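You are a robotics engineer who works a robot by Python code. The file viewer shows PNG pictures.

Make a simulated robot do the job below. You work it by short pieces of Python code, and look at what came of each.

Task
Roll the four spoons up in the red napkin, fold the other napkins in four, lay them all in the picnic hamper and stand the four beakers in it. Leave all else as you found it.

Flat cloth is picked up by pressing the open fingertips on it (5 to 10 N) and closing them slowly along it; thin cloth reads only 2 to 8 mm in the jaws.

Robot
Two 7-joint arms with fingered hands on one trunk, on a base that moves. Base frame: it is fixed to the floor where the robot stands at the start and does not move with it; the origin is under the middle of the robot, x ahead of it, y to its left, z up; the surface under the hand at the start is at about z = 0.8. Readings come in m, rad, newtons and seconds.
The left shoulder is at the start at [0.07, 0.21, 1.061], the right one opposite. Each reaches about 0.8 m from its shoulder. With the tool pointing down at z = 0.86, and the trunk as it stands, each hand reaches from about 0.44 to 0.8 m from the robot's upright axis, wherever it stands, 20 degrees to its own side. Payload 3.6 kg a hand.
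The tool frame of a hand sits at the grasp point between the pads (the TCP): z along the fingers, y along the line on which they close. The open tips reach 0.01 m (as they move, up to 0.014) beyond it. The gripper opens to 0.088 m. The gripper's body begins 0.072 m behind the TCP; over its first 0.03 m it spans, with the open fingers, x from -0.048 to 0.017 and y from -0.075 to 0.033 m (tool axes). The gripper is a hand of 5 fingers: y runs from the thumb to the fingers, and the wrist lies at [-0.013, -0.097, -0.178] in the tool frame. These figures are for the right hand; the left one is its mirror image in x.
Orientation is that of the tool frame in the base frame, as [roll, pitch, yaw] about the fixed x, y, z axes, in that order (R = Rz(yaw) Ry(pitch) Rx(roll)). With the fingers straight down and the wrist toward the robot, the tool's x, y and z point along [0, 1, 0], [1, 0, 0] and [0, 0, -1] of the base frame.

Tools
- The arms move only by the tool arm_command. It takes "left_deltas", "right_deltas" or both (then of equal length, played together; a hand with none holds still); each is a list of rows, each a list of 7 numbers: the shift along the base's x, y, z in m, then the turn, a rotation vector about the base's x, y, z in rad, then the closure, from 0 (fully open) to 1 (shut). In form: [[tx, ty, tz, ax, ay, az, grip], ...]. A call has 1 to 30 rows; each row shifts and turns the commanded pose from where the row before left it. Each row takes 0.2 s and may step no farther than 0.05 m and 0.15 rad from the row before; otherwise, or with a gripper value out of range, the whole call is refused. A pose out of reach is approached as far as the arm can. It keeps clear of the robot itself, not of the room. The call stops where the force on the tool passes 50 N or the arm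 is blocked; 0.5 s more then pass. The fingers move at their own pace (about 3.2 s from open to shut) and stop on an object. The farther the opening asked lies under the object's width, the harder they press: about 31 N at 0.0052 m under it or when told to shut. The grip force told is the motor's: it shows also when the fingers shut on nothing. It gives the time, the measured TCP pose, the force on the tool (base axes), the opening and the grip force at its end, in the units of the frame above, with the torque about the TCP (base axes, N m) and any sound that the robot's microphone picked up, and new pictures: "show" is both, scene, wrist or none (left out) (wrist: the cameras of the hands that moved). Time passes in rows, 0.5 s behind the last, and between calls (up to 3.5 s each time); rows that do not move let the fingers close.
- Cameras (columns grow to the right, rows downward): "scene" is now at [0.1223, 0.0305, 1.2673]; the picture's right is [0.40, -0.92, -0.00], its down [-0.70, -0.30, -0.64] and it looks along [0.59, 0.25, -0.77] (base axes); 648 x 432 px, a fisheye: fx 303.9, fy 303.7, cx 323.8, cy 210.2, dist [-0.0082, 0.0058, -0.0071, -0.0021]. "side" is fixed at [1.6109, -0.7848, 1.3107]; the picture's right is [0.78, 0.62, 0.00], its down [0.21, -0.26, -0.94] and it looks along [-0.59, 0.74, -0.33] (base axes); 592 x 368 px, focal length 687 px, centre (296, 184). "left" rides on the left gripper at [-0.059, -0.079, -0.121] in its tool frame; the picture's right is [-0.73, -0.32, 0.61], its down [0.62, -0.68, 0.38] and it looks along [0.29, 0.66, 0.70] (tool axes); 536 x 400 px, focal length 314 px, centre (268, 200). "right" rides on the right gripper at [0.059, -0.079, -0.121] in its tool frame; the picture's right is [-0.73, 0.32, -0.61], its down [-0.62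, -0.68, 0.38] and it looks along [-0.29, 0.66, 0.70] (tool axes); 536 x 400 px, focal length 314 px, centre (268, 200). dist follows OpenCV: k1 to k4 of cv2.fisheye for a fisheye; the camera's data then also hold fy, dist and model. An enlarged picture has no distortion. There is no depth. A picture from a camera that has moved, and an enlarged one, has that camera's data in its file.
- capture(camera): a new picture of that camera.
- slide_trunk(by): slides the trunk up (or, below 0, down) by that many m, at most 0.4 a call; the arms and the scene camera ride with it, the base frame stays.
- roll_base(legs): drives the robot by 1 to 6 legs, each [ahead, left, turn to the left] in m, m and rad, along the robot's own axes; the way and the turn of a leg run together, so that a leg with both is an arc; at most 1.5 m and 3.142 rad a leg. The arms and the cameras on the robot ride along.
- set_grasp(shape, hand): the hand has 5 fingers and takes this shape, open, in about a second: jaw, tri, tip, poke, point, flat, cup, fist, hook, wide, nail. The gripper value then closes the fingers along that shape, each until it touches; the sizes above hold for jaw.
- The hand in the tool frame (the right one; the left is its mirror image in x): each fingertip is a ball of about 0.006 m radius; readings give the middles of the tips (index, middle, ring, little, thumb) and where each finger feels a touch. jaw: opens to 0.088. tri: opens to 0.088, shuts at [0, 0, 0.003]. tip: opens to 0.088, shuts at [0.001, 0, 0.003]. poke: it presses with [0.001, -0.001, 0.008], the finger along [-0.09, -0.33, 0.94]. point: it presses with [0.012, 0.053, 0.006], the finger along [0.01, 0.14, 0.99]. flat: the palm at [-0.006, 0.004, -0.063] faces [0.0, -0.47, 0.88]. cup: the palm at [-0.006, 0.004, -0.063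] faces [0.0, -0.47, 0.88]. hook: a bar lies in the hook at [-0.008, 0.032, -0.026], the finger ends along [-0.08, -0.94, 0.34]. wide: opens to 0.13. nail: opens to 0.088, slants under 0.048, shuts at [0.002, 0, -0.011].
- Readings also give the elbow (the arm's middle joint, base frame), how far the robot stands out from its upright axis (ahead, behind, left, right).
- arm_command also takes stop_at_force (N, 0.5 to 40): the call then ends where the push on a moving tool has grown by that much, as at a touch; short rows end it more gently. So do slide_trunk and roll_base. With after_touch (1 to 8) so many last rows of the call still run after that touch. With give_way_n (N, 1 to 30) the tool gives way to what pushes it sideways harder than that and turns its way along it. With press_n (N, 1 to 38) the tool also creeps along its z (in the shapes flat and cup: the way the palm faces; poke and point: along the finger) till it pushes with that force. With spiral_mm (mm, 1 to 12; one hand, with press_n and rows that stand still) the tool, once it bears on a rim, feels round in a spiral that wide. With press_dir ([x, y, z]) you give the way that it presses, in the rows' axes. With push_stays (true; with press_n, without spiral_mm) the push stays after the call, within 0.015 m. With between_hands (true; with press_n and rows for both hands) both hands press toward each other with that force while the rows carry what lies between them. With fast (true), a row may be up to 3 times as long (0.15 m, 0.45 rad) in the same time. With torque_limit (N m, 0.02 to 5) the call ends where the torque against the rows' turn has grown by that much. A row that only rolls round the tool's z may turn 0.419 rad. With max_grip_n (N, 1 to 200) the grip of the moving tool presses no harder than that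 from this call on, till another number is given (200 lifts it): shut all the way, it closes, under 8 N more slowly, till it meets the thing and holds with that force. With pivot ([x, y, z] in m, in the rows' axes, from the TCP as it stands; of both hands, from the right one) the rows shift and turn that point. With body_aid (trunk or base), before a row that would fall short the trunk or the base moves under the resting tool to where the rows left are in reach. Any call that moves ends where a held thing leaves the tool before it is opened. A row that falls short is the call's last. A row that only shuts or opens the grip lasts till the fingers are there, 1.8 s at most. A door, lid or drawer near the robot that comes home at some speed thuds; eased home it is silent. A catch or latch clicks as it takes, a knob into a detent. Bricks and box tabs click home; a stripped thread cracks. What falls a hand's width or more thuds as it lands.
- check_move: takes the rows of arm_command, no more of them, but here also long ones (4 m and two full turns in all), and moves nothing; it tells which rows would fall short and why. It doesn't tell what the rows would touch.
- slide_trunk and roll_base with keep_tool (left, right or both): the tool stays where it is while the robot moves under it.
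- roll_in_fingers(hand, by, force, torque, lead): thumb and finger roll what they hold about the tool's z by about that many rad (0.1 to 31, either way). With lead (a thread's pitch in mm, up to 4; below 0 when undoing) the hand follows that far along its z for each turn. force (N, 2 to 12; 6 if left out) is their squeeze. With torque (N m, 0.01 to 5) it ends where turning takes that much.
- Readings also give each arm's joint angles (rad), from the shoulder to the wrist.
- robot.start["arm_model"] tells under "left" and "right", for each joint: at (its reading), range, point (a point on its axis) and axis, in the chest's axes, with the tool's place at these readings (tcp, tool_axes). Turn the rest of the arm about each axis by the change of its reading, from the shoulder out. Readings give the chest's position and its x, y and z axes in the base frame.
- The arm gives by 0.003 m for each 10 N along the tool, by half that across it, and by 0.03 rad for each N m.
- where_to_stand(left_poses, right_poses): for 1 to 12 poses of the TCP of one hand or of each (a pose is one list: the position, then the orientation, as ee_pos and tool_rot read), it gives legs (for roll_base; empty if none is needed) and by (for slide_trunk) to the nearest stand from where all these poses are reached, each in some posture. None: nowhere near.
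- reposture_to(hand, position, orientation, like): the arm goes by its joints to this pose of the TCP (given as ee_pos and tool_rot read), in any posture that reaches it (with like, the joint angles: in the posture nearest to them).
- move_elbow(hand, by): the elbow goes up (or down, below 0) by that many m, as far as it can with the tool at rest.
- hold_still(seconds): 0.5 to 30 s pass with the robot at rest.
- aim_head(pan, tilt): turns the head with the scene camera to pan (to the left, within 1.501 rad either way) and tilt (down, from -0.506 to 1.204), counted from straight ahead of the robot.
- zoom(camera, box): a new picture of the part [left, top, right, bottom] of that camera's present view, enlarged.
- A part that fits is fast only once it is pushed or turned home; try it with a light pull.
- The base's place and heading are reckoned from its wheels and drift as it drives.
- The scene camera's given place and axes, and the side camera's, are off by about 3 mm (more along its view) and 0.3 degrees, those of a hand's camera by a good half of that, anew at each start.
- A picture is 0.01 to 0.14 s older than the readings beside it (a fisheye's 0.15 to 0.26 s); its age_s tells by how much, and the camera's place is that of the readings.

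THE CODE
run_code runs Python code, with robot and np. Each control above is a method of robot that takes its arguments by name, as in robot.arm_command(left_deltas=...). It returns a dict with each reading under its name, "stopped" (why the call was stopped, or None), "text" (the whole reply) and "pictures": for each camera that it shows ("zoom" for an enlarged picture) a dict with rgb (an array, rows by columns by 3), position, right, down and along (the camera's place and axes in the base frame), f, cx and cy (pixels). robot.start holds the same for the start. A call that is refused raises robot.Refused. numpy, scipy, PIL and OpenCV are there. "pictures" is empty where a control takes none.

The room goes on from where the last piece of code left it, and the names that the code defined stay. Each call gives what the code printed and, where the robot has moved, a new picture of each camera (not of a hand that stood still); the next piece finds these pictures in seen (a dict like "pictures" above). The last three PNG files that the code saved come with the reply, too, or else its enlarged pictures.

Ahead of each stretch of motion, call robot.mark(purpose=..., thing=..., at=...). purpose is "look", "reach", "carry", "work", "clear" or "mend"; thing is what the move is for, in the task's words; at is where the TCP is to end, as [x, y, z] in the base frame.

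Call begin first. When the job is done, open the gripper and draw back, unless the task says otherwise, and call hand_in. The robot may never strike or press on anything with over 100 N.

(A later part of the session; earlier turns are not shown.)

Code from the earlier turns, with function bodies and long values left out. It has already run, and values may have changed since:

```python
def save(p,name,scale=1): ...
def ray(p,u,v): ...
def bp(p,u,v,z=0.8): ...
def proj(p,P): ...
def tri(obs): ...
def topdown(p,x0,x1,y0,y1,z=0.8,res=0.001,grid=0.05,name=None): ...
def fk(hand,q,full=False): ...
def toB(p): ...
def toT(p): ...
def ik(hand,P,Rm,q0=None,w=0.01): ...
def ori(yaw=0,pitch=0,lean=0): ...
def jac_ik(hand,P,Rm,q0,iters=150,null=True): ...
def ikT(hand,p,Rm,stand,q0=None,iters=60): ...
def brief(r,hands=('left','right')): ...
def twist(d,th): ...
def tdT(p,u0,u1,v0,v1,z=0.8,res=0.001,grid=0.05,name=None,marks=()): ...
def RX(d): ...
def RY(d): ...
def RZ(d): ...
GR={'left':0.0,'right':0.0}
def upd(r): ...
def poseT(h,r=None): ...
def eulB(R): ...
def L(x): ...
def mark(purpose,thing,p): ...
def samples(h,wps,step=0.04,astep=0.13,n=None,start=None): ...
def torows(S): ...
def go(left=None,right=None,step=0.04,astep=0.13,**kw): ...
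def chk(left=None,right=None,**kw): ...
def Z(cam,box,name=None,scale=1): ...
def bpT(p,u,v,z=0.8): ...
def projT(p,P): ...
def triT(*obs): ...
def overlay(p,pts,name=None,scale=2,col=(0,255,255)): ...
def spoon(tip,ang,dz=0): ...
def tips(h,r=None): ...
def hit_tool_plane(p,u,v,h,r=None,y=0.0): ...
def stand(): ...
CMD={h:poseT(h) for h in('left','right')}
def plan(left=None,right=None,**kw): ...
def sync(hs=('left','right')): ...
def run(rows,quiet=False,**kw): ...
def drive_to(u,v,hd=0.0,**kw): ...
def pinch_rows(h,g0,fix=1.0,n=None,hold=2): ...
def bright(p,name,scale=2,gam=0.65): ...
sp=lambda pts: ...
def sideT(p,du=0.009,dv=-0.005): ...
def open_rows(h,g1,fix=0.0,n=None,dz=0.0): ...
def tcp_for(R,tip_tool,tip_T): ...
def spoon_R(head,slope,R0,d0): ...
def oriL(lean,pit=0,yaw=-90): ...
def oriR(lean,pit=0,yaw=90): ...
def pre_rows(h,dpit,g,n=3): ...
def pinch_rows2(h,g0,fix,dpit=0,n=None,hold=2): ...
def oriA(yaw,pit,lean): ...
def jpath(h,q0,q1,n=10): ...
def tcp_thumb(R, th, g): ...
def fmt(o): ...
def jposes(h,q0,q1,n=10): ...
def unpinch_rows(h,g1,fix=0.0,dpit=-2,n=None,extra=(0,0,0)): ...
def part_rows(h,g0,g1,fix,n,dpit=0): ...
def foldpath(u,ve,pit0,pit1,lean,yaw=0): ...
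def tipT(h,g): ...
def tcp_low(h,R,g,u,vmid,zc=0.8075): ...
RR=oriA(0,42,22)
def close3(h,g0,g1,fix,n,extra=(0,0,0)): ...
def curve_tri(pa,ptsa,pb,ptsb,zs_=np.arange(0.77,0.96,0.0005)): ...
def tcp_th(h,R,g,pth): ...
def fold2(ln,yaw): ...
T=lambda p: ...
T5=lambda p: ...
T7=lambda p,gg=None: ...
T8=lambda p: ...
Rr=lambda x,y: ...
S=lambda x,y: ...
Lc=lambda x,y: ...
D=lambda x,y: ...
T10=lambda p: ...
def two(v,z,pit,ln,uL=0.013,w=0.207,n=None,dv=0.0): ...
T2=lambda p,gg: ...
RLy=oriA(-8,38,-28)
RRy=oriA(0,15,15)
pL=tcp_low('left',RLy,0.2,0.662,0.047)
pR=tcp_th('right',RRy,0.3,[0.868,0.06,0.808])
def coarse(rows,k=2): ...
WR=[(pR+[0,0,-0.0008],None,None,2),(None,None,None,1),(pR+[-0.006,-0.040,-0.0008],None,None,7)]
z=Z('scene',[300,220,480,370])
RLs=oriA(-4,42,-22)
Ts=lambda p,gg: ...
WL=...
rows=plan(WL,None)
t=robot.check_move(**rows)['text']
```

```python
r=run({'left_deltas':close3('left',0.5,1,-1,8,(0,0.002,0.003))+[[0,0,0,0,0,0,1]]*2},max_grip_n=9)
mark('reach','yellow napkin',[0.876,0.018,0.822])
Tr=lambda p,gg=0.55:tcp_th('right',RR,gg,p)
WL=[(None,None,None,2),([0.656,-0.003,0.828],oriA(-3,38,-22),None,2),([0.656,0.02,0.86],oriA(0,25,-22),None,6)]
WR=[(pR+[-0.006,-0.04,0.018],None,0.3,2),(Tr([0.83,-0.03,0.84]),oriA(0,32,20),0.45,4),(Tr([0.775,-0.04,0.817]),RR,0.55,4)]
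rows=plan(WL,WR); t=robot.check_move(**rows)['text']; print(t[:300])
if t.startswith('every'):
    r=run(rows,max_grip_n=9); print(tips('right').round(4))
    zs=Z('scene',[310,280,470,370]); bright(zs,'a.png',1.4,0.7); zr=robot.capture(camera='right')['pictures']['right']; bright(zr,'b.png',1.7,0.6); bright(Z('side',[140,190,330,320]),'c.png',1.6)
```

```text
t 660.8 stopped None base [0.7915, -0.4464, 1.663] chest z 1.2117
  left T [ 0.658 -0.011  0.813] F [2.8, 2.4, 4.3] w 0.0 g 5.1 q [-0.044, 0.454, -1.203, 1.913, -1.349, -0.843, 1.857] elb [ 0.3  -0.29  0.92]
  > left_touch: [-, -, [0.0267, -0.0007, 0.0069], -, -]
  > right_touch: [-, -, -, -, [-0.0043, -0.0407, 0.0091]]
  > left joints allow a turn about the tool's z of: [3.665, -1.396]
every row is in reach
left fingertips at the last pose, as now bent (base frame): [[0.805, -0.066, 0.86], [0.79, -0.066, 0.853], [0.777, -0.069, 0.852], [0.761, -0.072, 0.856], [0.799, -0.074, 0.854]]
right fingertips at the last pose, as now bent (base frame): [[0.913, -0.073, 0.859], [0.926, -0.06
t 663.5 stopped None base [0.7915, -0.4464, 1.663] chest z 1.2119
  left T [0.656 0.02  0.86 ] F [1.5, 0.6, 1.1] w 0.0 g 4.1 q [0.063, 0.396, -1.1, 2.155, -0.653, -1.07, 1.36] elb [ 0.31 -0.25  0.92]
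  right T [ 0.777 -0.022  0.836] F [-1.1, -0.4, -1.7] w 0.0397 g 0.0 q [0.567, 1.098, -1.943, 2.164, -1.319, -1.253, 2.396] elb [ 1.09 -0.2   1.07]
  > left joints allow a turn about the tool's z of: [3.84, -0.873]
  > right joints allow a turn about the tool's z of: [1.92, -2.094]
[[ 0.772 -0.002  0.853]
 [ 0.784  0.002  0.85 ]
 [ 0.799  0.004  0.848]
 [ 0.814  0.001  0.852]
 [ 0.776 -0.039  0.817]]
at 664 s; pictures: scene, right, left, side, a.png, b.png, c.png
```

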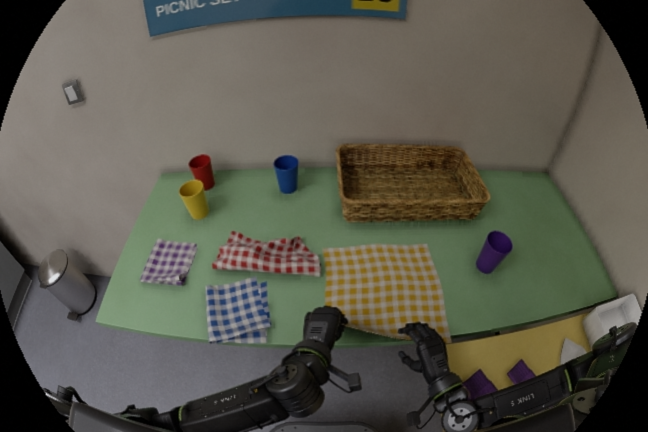

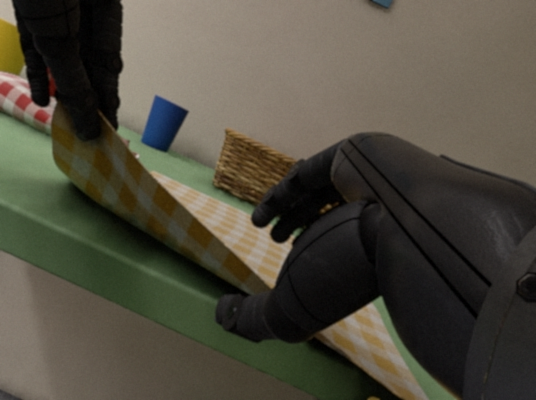

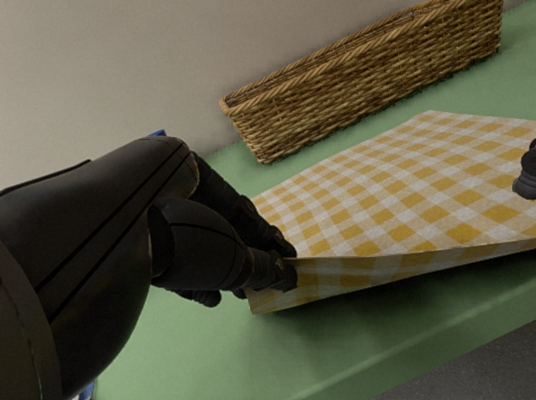

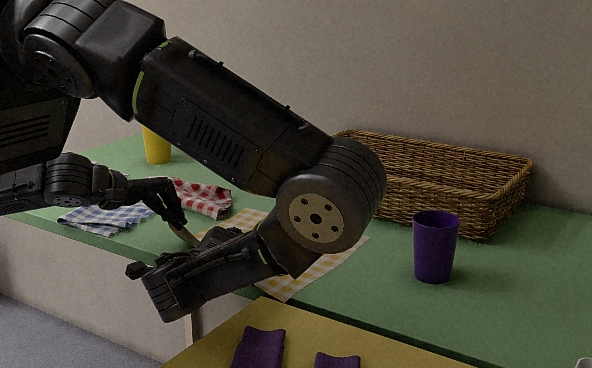

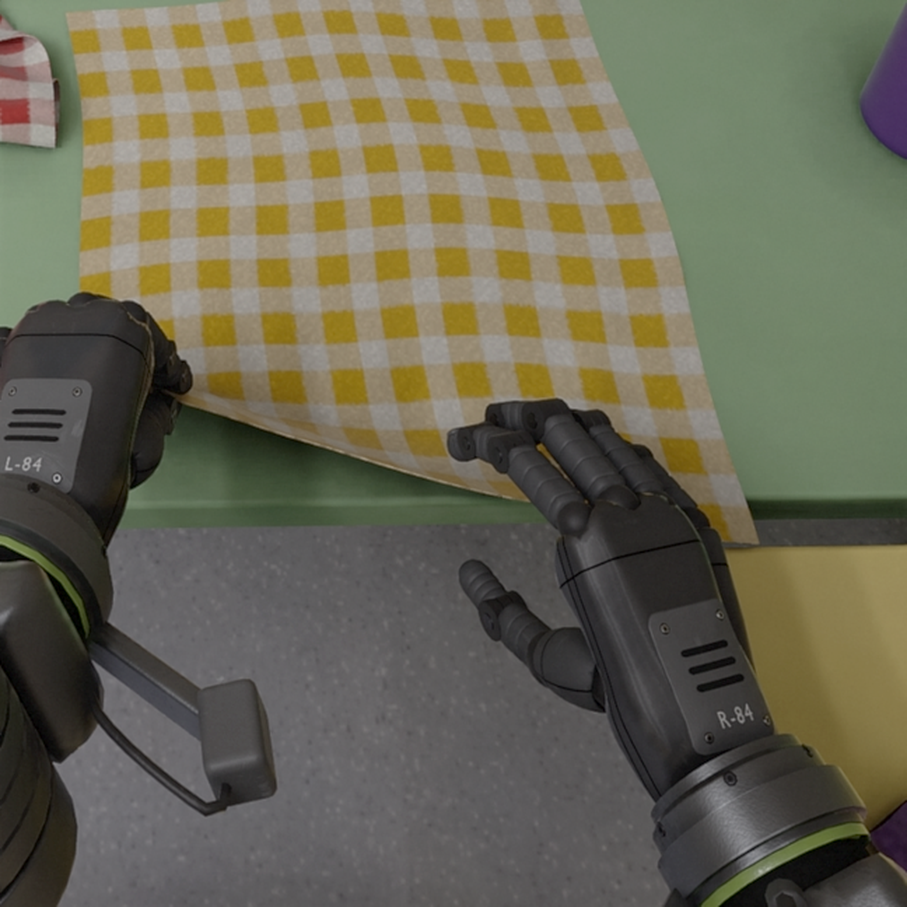

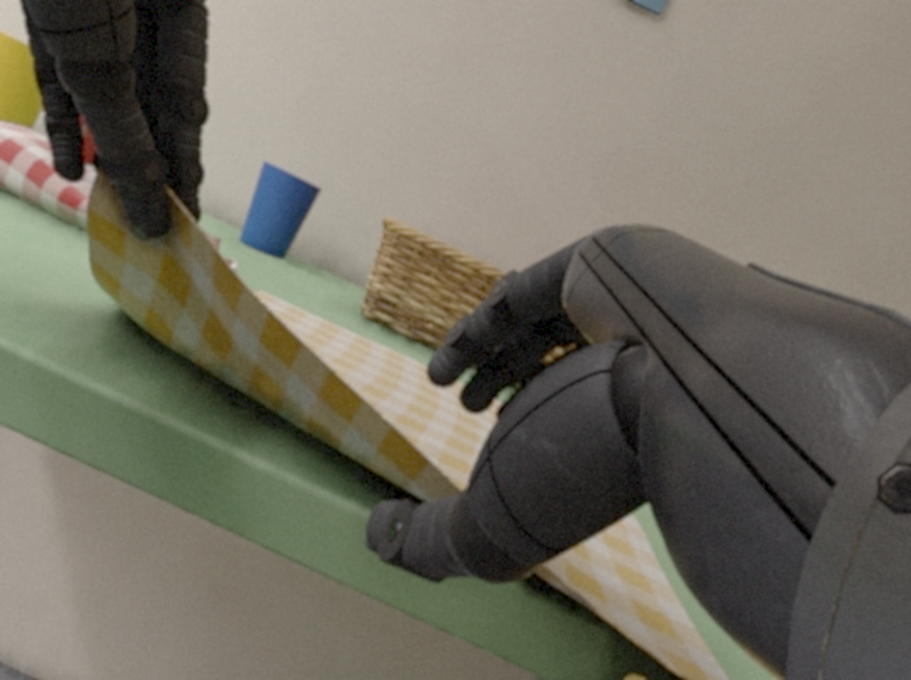

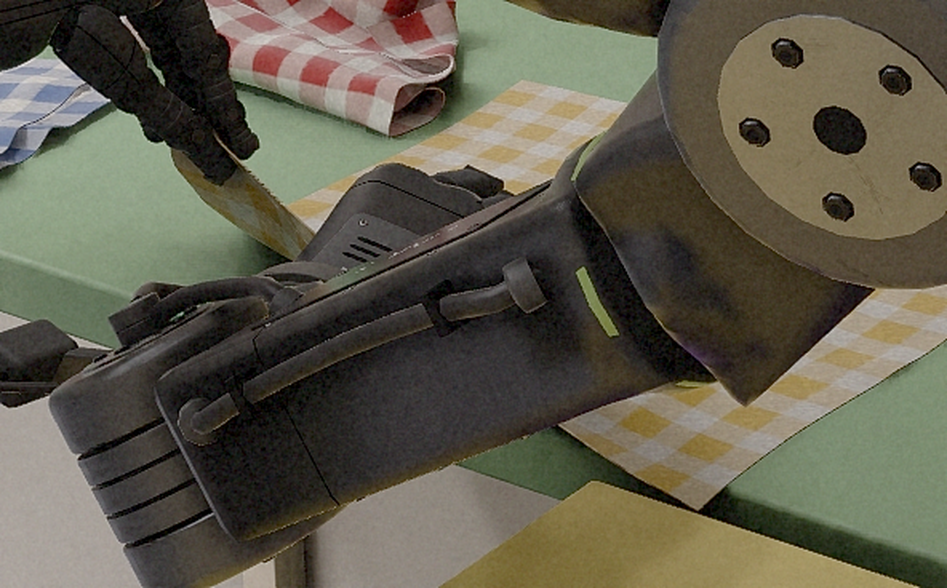

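```python
A=np.array([(260,425),(330,449),(400,470),(470,488),(520,500)])/1.4
B=np.array([(170,190),(215,248),(265,305),(330,372),(400,437),(460,490),(560,578),(640,640)])/1.7
H=curve_tri(zs,A,zr,B); print(H.round(4))
```

```text
[[ 0.693  0.005  0.851  0.279]
 [ 0.722 -0.     0.841  0.284]
 [ 0.75  -0.005  0.833  0.419]
 [ 0.779 -0.01   0.825  0.41 ]
 [ 0.8   -0.013  0.82   0.127]]
at 664 s; pictures: none, as the robot has not moved
```

```python
RRs=oriA(0,39,18); Tr=lambda p,gg=0.55:tcp_th('right',RRs,gg,p)
WR=[(Tr([0.765,-0.02,0.8125]),RRs,0.55,2),(Tr([0.767,0.012,0.8125]),None,0.55,3),(Tr([0.82,0.009,0.8135]),None,0.55,5),(Tr([0.874,0.004,0.8145]),None,0.55,6)]
rows=plan(None,WR); t=robot.check_move(**rows)['text']; print(t[:300])
if t.startswith('every'):
    r=run(rows); print(tips('right').round(4))
    bright(Z('scene',[310,280,480,370]),'a.png',1.4,0.7); bright(Z('right',[100,150,400,400]),'b.png',1.5,0.6); bright(Z('left',[330,120,536,300]),'c.png',1.5,0.6)
```

```text
every row is in reach
right fingertips at the last pose, as now bent (base frame): [[1.009, -0.027, 0.847], [1.021, -0.023, 0.844], [1.035, -0.02, 0.844], [1.051, -0.021, 0.848], [1.017, -0.066, 0.814]]
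t 667.3 stopped None base [0.7915, -0.4464, 1.663] chest z 1.2122
  right T [0.876 0.023 0.833] F [-1.5, -0.9, -1.4] w 0.0397 g 0.1 q [0.562, 1.325, -1.772, 2.072, -1.323, -1.002, 2.611] elb [ 1.12 -0.23  1.12]
  > right joints allow a turn about the tool's z of: [1.222, -1.396]
[[0.87  0.044 0.847]
 [0.884 0.047 0.845]
 [0.898 0.049 0.844]
 [0.912 0.045 0.849]
 [0.875 0.004 0.813]]
at 667 s; pictures: scene, right, side, a.png, b.png, c.png
```

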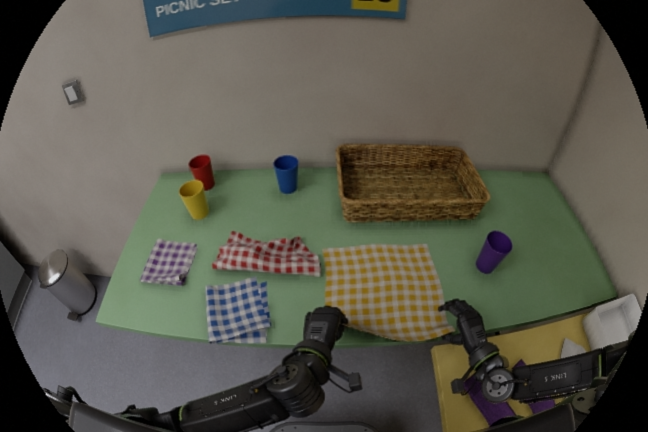

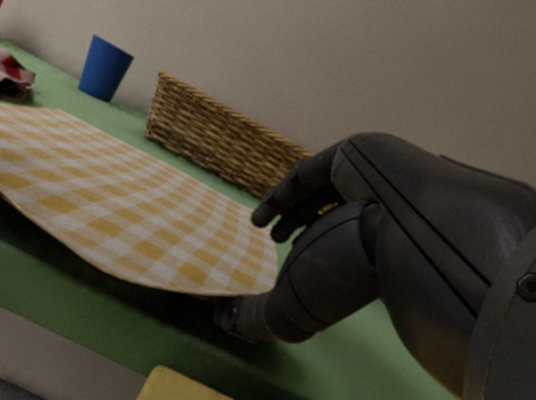

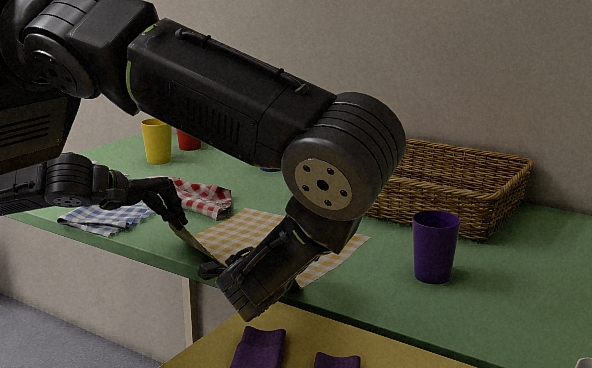

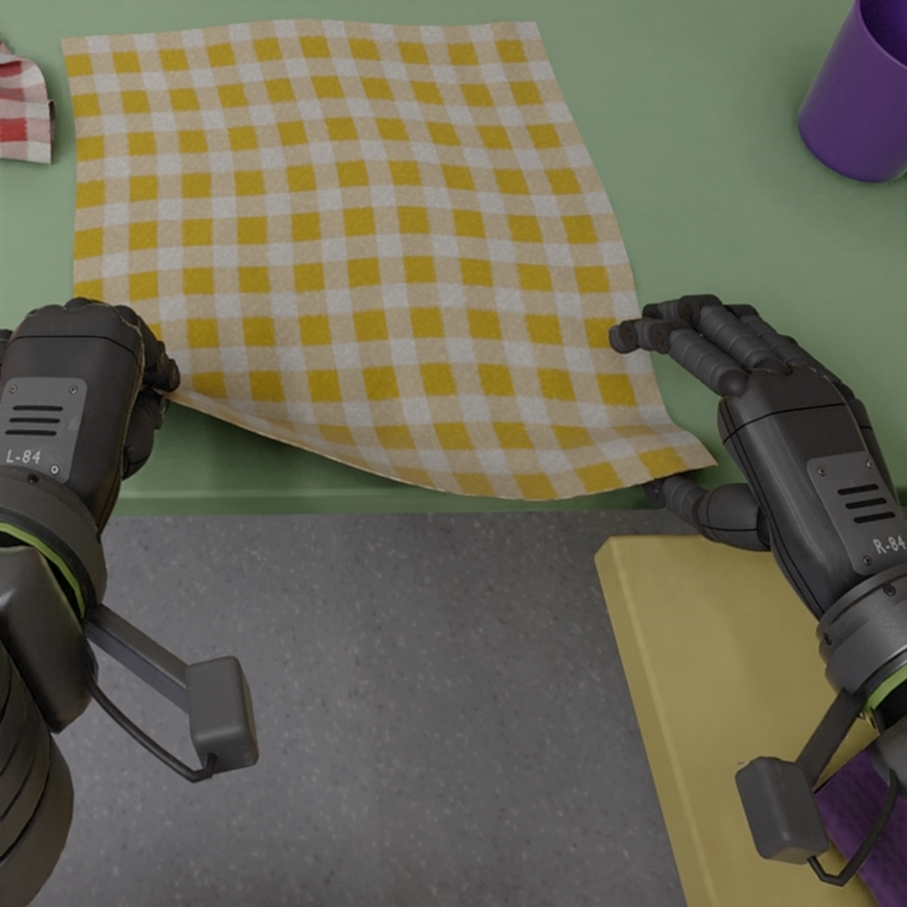

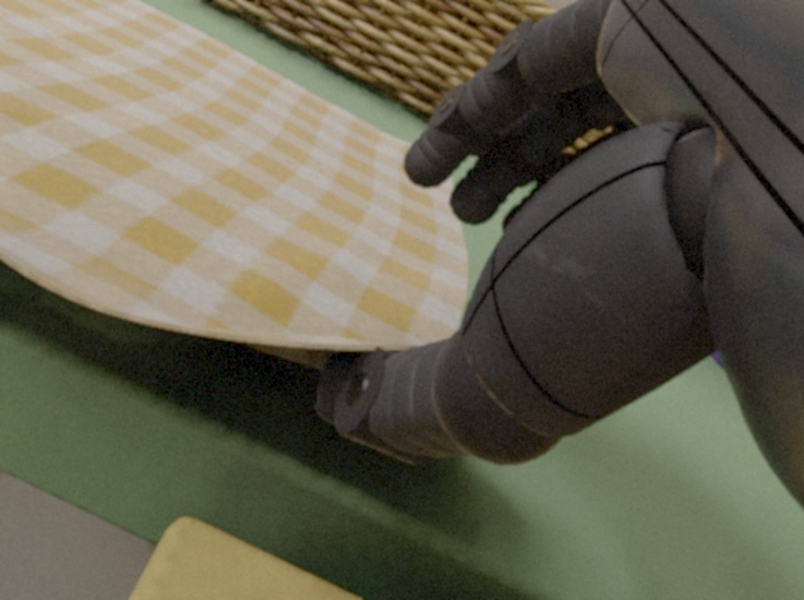

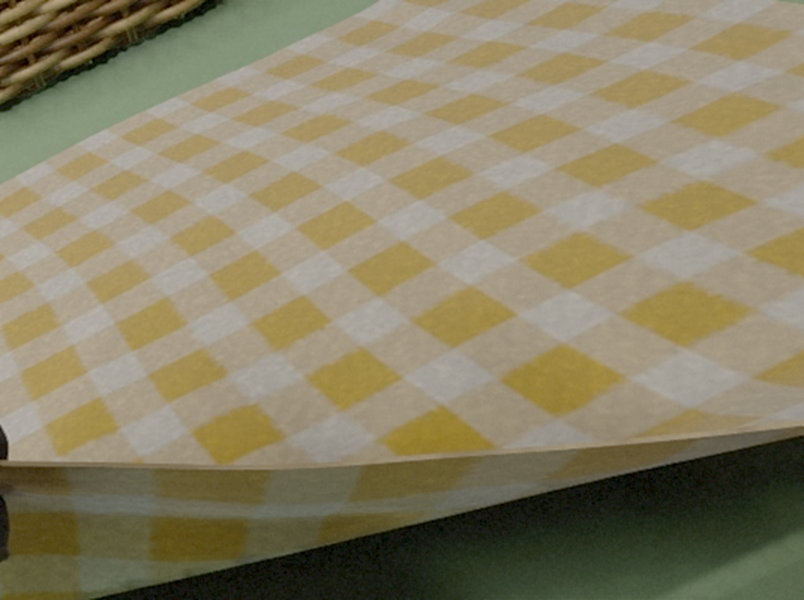

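```python
r=run({'right_deltas':close3('right',0.55,1,-1,8,(0,0.002,0.002))+[[0,0,0,0,0,0,1]]*2},max_grip_n=9)
z=Z('scene',[310,225,480,370]); fl=[]; tdT(z,0.58,0.96,0.18,0.30,z=0.802,res=0.0004,grid=0.02,name='a.png')
mark('work','yellow napkin',[0.872,0.24,0.825])
WL=[([0.656,0.035,0.865],oriA(0,20,-22),None,3),([0.655,0.075,0.897],oriA(0,3,-22),None,3),([0.654,0.125,0.91],oriA(0,-15,-22),None,3)]
WR=[([0.875,0.04,0.86],oriA(0,22,18),None,3),([0.876,0.08,0.897],oriA(0,3,16),None,3),([0.875,0.13,0.91],oriA(0,-15,14),None,3)]
rows=plan(WL,WR); t=robot.check_move(**rows)['text']; print(t[:400])
if t.startswith('every'):
    r=run(rows,max_grip_n=9); bright(Z('scene',[310,200,480,340]),'b.png',1.3)
```

```text
t 670.0 stopped None base [0.7915, -0.4464, 1.663] chest z 1.2122
  right T [0.877 0.011 0.822] F [-1.5, -0.8, -1.1] w 0.0 g 8.9 q [0.527, 1.309, -1.785, 2.049, -1.358, -1.04, 2.628] elb [ 1.12 -0.23  1.12]
  > right joints allow a turn about the tool's z of: [1.571, -1.571]
every row is in reach
left fingertips at the last pose, as now bent (base frame): [[0.792, 0.036, 0.909], [0.778, 0.032, 0.902], [0.766, 0.029, 0.902], [0.75, 0.029, 0.906], [0.788, 0.026, 0.908]]
right fingertips at the last pose, as now bent (base frame): [[1.002, 0.061, 0.907], [1.016, 0.059, 0.903], [1.029, 0.058, 0.904], [1.044, 0.063, 0.91], [1.007, 0.054, 0.907]]
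t 672.6 stopped None base [0.7915, -0.4464, 1.663] chest z 1.212
  left T [0.655 0.124 0.91 ] F [-0.6, -0.8, 0.3] w 0.0 g 4.3 q [0.935, 0.41, -1.208, 1.834, 0.737, -1.354, 1.429] elb [ 0.31 -0.04  1.05]
  right T [0.877 0.13  0.91 ] F [0.6, 0.4, -2.3] w 0.0 g 8.7 q [1.356, 1.192, -1.676, 1.915, 1.239, -0.892, 0.93] elb [ 1.1  -0.15  1.18]
  > left joints allow a turn about the tool's z of: [2.269, -1.745]
  > right joints allow a turn about the tool's z of: [1.745, -1.745]
at 673 s; pictures: scene, right, left, side, a.png, b.png
```

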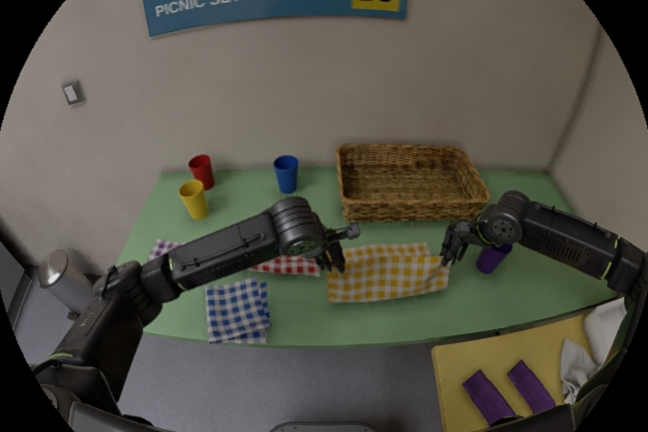

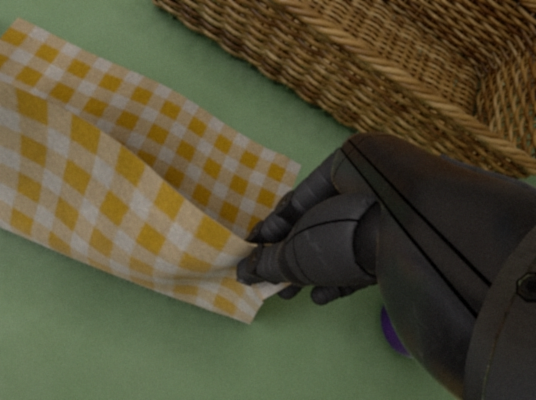

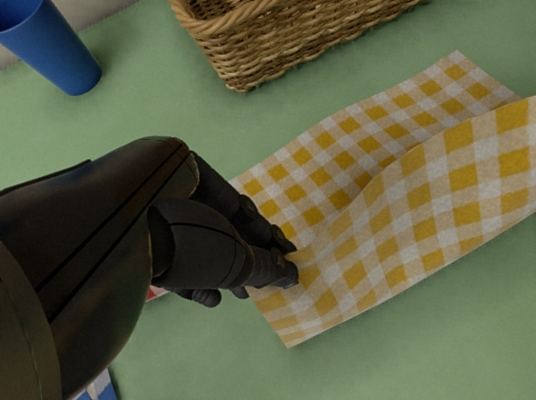

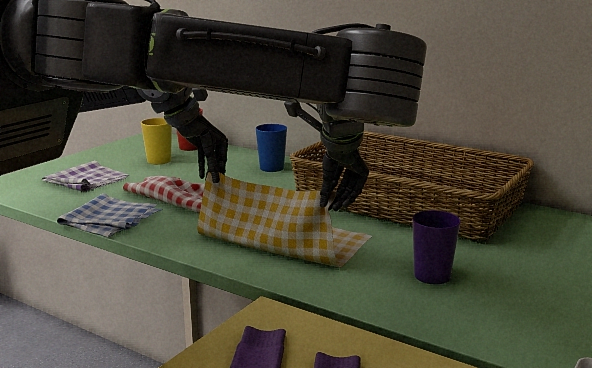

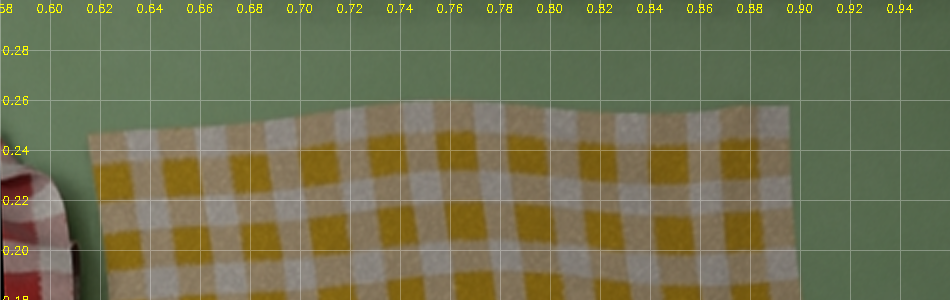

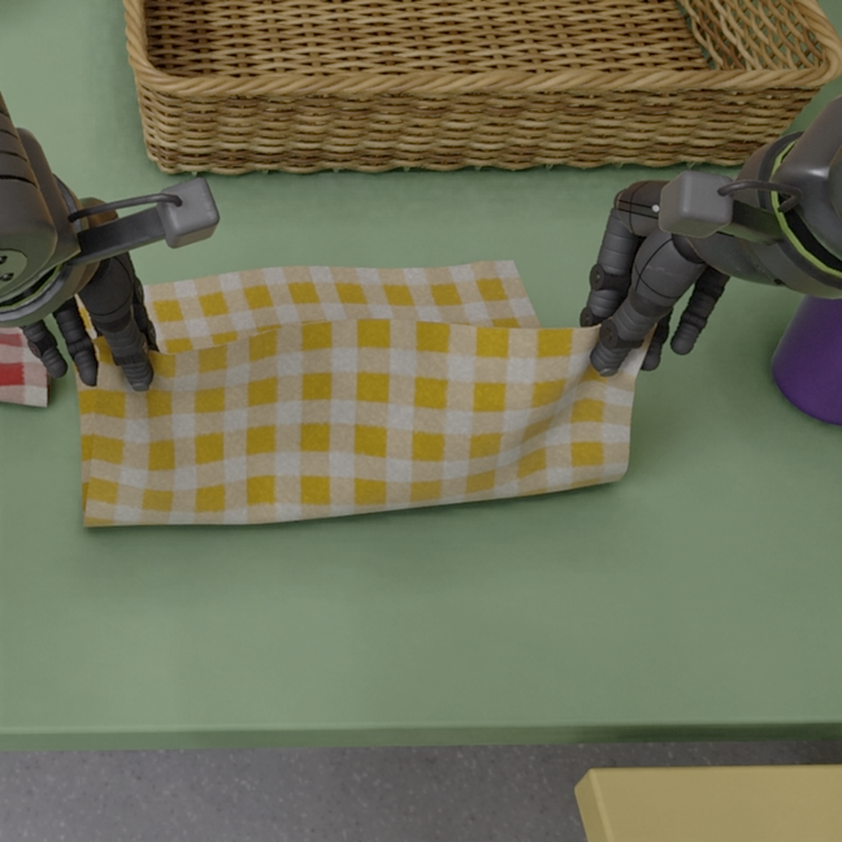

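```python
print(stand(), CMD, GR)
for h in ('left','right'):
    print(h, poseT(h)[0])
import inspect
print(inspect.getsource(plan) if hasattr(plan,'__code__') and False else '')
rows=plan([((0.65,0.18,0.87),oriA(0,-24,-22),1,3),((0.645,0.23,0.825),oriA(0,-30,-22),1,4)],[((0.87,0.185,0.87),oriA(0,-24,13),1,3),((0.868,0.238,0.825),oriA(0,-30,12),1,4)])
print(robot.check_move(**rows)['text'])
Z('scene',[310,200,480,370],'a.png',4)
Z('side',[140,170,400,320],'b.png',3)
```

```text
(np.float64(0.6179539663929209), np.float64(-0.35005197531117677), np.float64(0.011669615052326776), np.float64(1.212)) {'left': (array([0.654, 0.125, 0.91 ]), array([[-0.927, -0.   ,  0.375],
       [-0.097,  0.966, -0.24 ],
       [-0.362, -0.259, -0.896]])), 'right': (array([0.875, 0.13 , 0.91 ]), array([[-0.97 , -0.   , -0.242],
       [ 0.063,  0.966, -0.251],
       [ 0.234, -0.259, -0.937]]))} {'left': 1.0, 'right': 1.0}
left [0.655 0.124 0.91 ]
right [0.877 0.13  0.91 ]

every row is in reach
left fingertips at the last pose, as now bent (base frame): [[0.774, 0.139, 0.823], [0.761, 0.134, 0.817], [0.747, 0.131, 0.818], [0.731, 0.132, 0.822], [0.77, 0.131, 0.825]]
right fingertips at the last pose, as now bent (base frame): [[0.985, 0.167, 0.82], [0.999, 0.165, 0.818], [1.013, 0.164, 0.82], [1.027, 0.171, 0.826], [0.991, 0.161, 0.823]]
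at 673 s; pictures: scene, side, b.png
```

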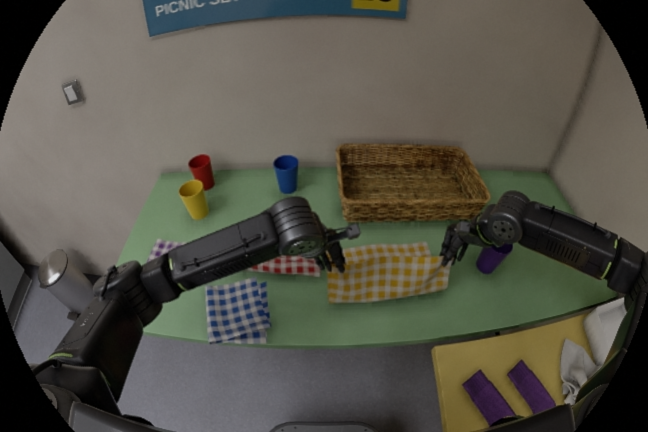

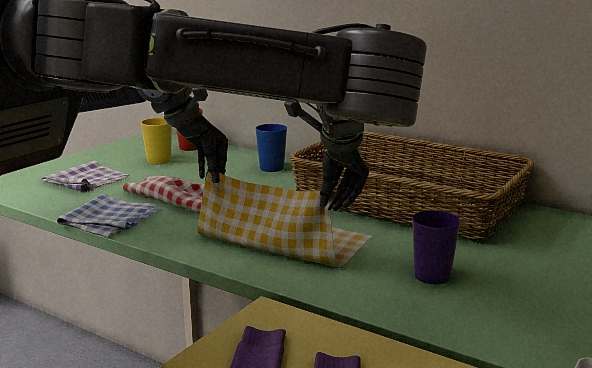

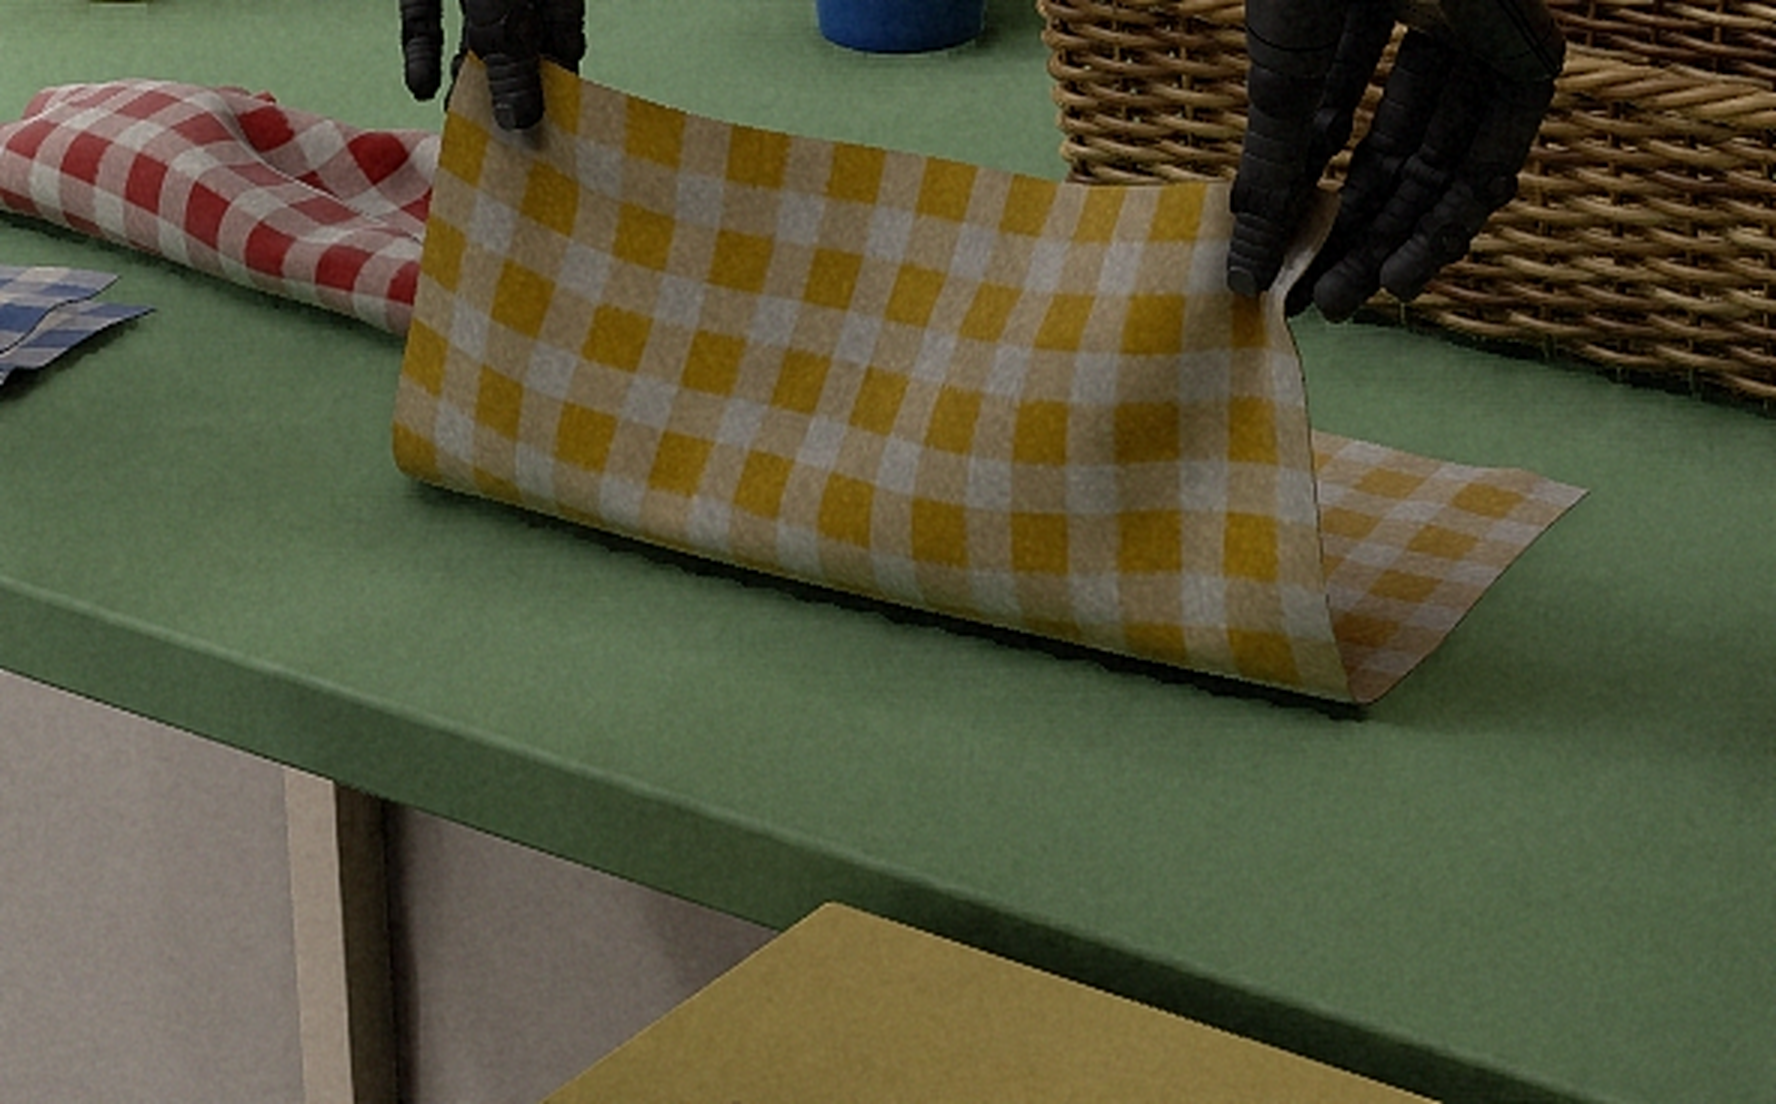

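```python
mark('work','yellow napkin',(0.868,0.236,0.825))
r=go(left=[((0.65,0.18,0.875),oriA(0,-25,-22),1,3),((0.645,0.228,0.826),oriA(0,-31,-22),1,4)],right=[((0.872,0.186,0.875),oriA(0,-25,13),1,3),((0.868,0.236,0.826),oriA(0,-31,12),1,4)])
Z('scene',[310,200,480,370],'a.png',4)
Z('side',[140,170,400,320],'b.png',3)
```

```text
t 675.2 stopped None base [0.7915, -0.4464, 1.663] chest z 1.2123
  left T [0.646 0.228 0.826] F [-0.3, -0.9, -0.3] w 0.0 g 4.1 q [1.066, 0.112, -1.253, 0.866, 1.182, -1.124, 0.876] elb [ 0.4  -0.01  1.07]
  right T [0.87  0.237 0.826] F [1.3, 1.0, -1.6] w 0.0 g 8.6 q [1.248, 0.613, -1.623, 0.922, 1.639, -1.058, 0.391] elb [ 0.98 -0.03  1.13]
  > left joints allow a turn about the tool's z of: [0.873, -0.524]
  > right joints allow a turn about the tool's z of: [1.047, -0.524]
at 675 s; pictures: scene, right, left, side, b.png
```

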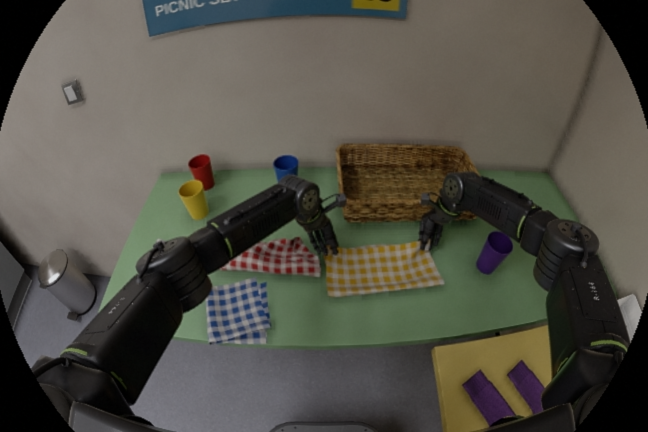

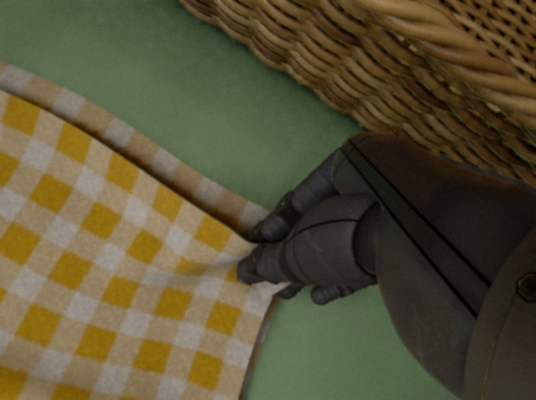

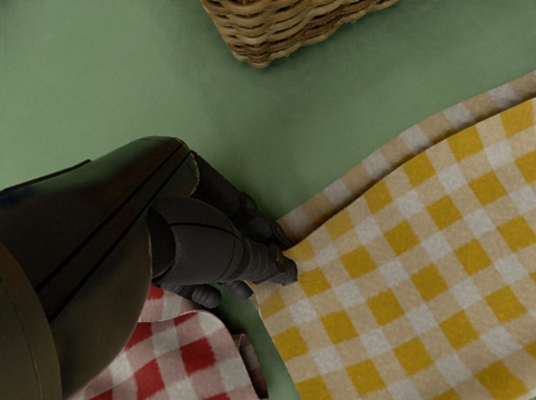

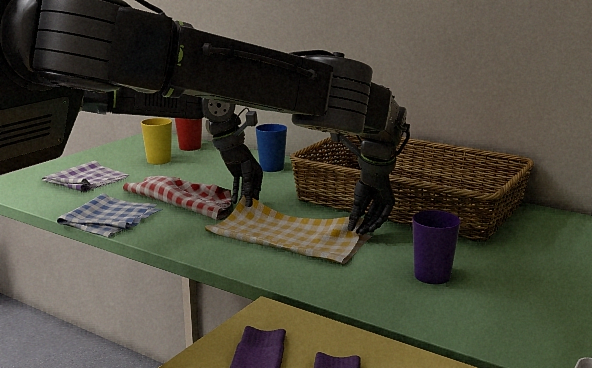

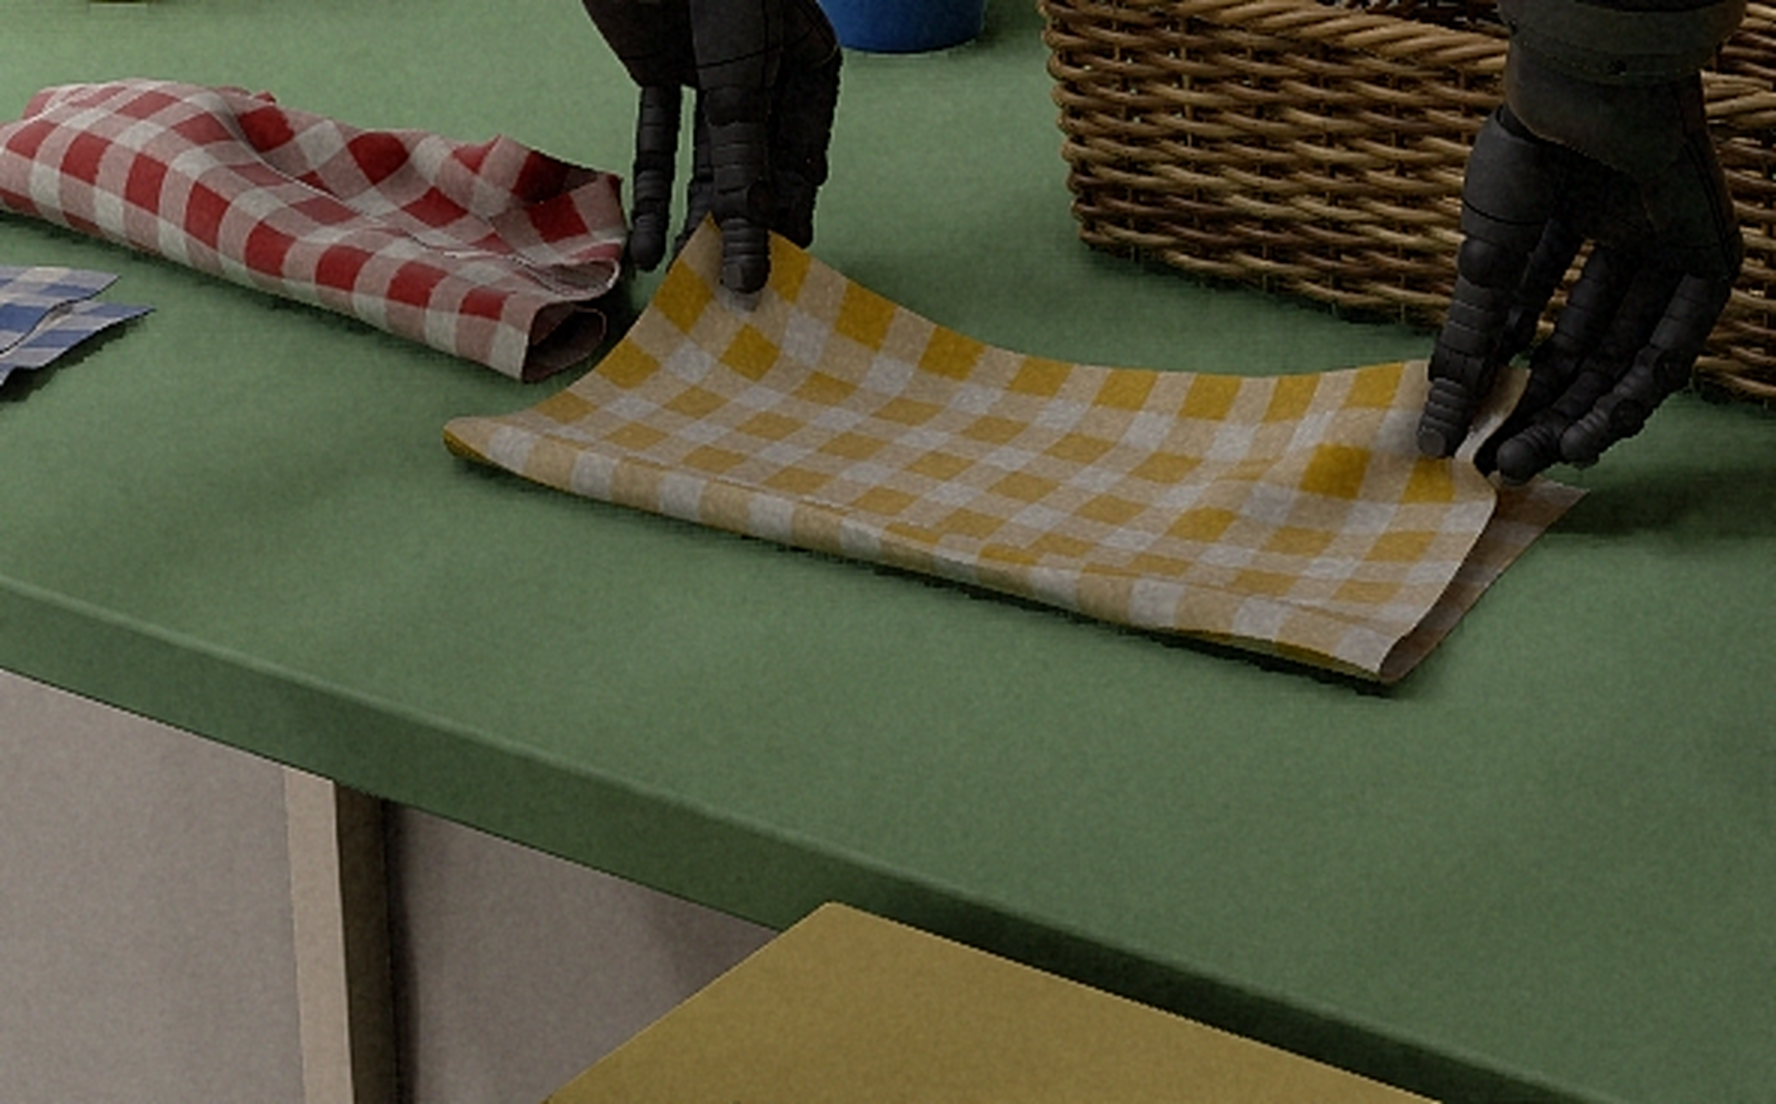

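```python
mark('clear','yellow napkin',(0.862,0.25,0.89))
WL=[((0.644,0.231,0.826),oriA(0,-31,-22),1,1),((0.644,0.233,0.831),oriA(0,-30,-22),0.75,4),((0.644,0.258,0.836),oriA(0,-14,-22),0.75,3),((0.64,0.255,0.885),oriA(0,-8,-22),0.7,3)]
WR=[((0.869,0.240,0.826),oriA(0,-31,12),1,1),((0.869,0.242,0.831),oriA(0,-30,12),0.75,4),((0.869,0.264,0.836),oriA(0,-14,12),0.75,3),((0.865,0.26,0.885),oriA(0,-8,12),0.7,3)]
rows=plan(WL,WR)
t=robot.check_move(**rows)['text'];print(t[:200])
if t.startswith('every'):
    r=go(left=WL,right=WR)
Z('scene',[310,200,480,370],'a.png',4)
Z('side',[140,170,400,320],'b.png',3)
```

```text
every row is in reach
left fingertips at the last pose, as now bent (base frame): [[0.767, 0.166, 0.883], [0.753, 0.159, 0.878], [0.74, 0.158, 0.877], [0.724, 0.158, 0.881], [0.763, 0.158, 0.882]]
rig
t 678.1 stopped None base [0.7915, -0.4464, 1.663] chest z 1.2116
  left T [0.641 0.255 0.885] F [0.1, -0.6, 0.3] w 0.0262 g 0.0 q [1.093, 0.305, -1.314, 1.307, 0.831, -0.988, 1.185] elb [ 0.34 -0.01  1.08]
  right T [0.867 0.261 0.884] F [0.6, 0.0, -2.3] w 0.0273 g 0.0 q [1.342, 0.85, -1.674, 1.388, 1.29, -0.752, 0.745] elb [ 1.04 -0.07  1.16]
  > left joints allow a turn about the tool's z of: [1.396, -1.222]
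  > right joints allow a turn about the tool's z of: [1.571, -1.222]
at 678 s; pictures: scene, right, left, side, b.png
```

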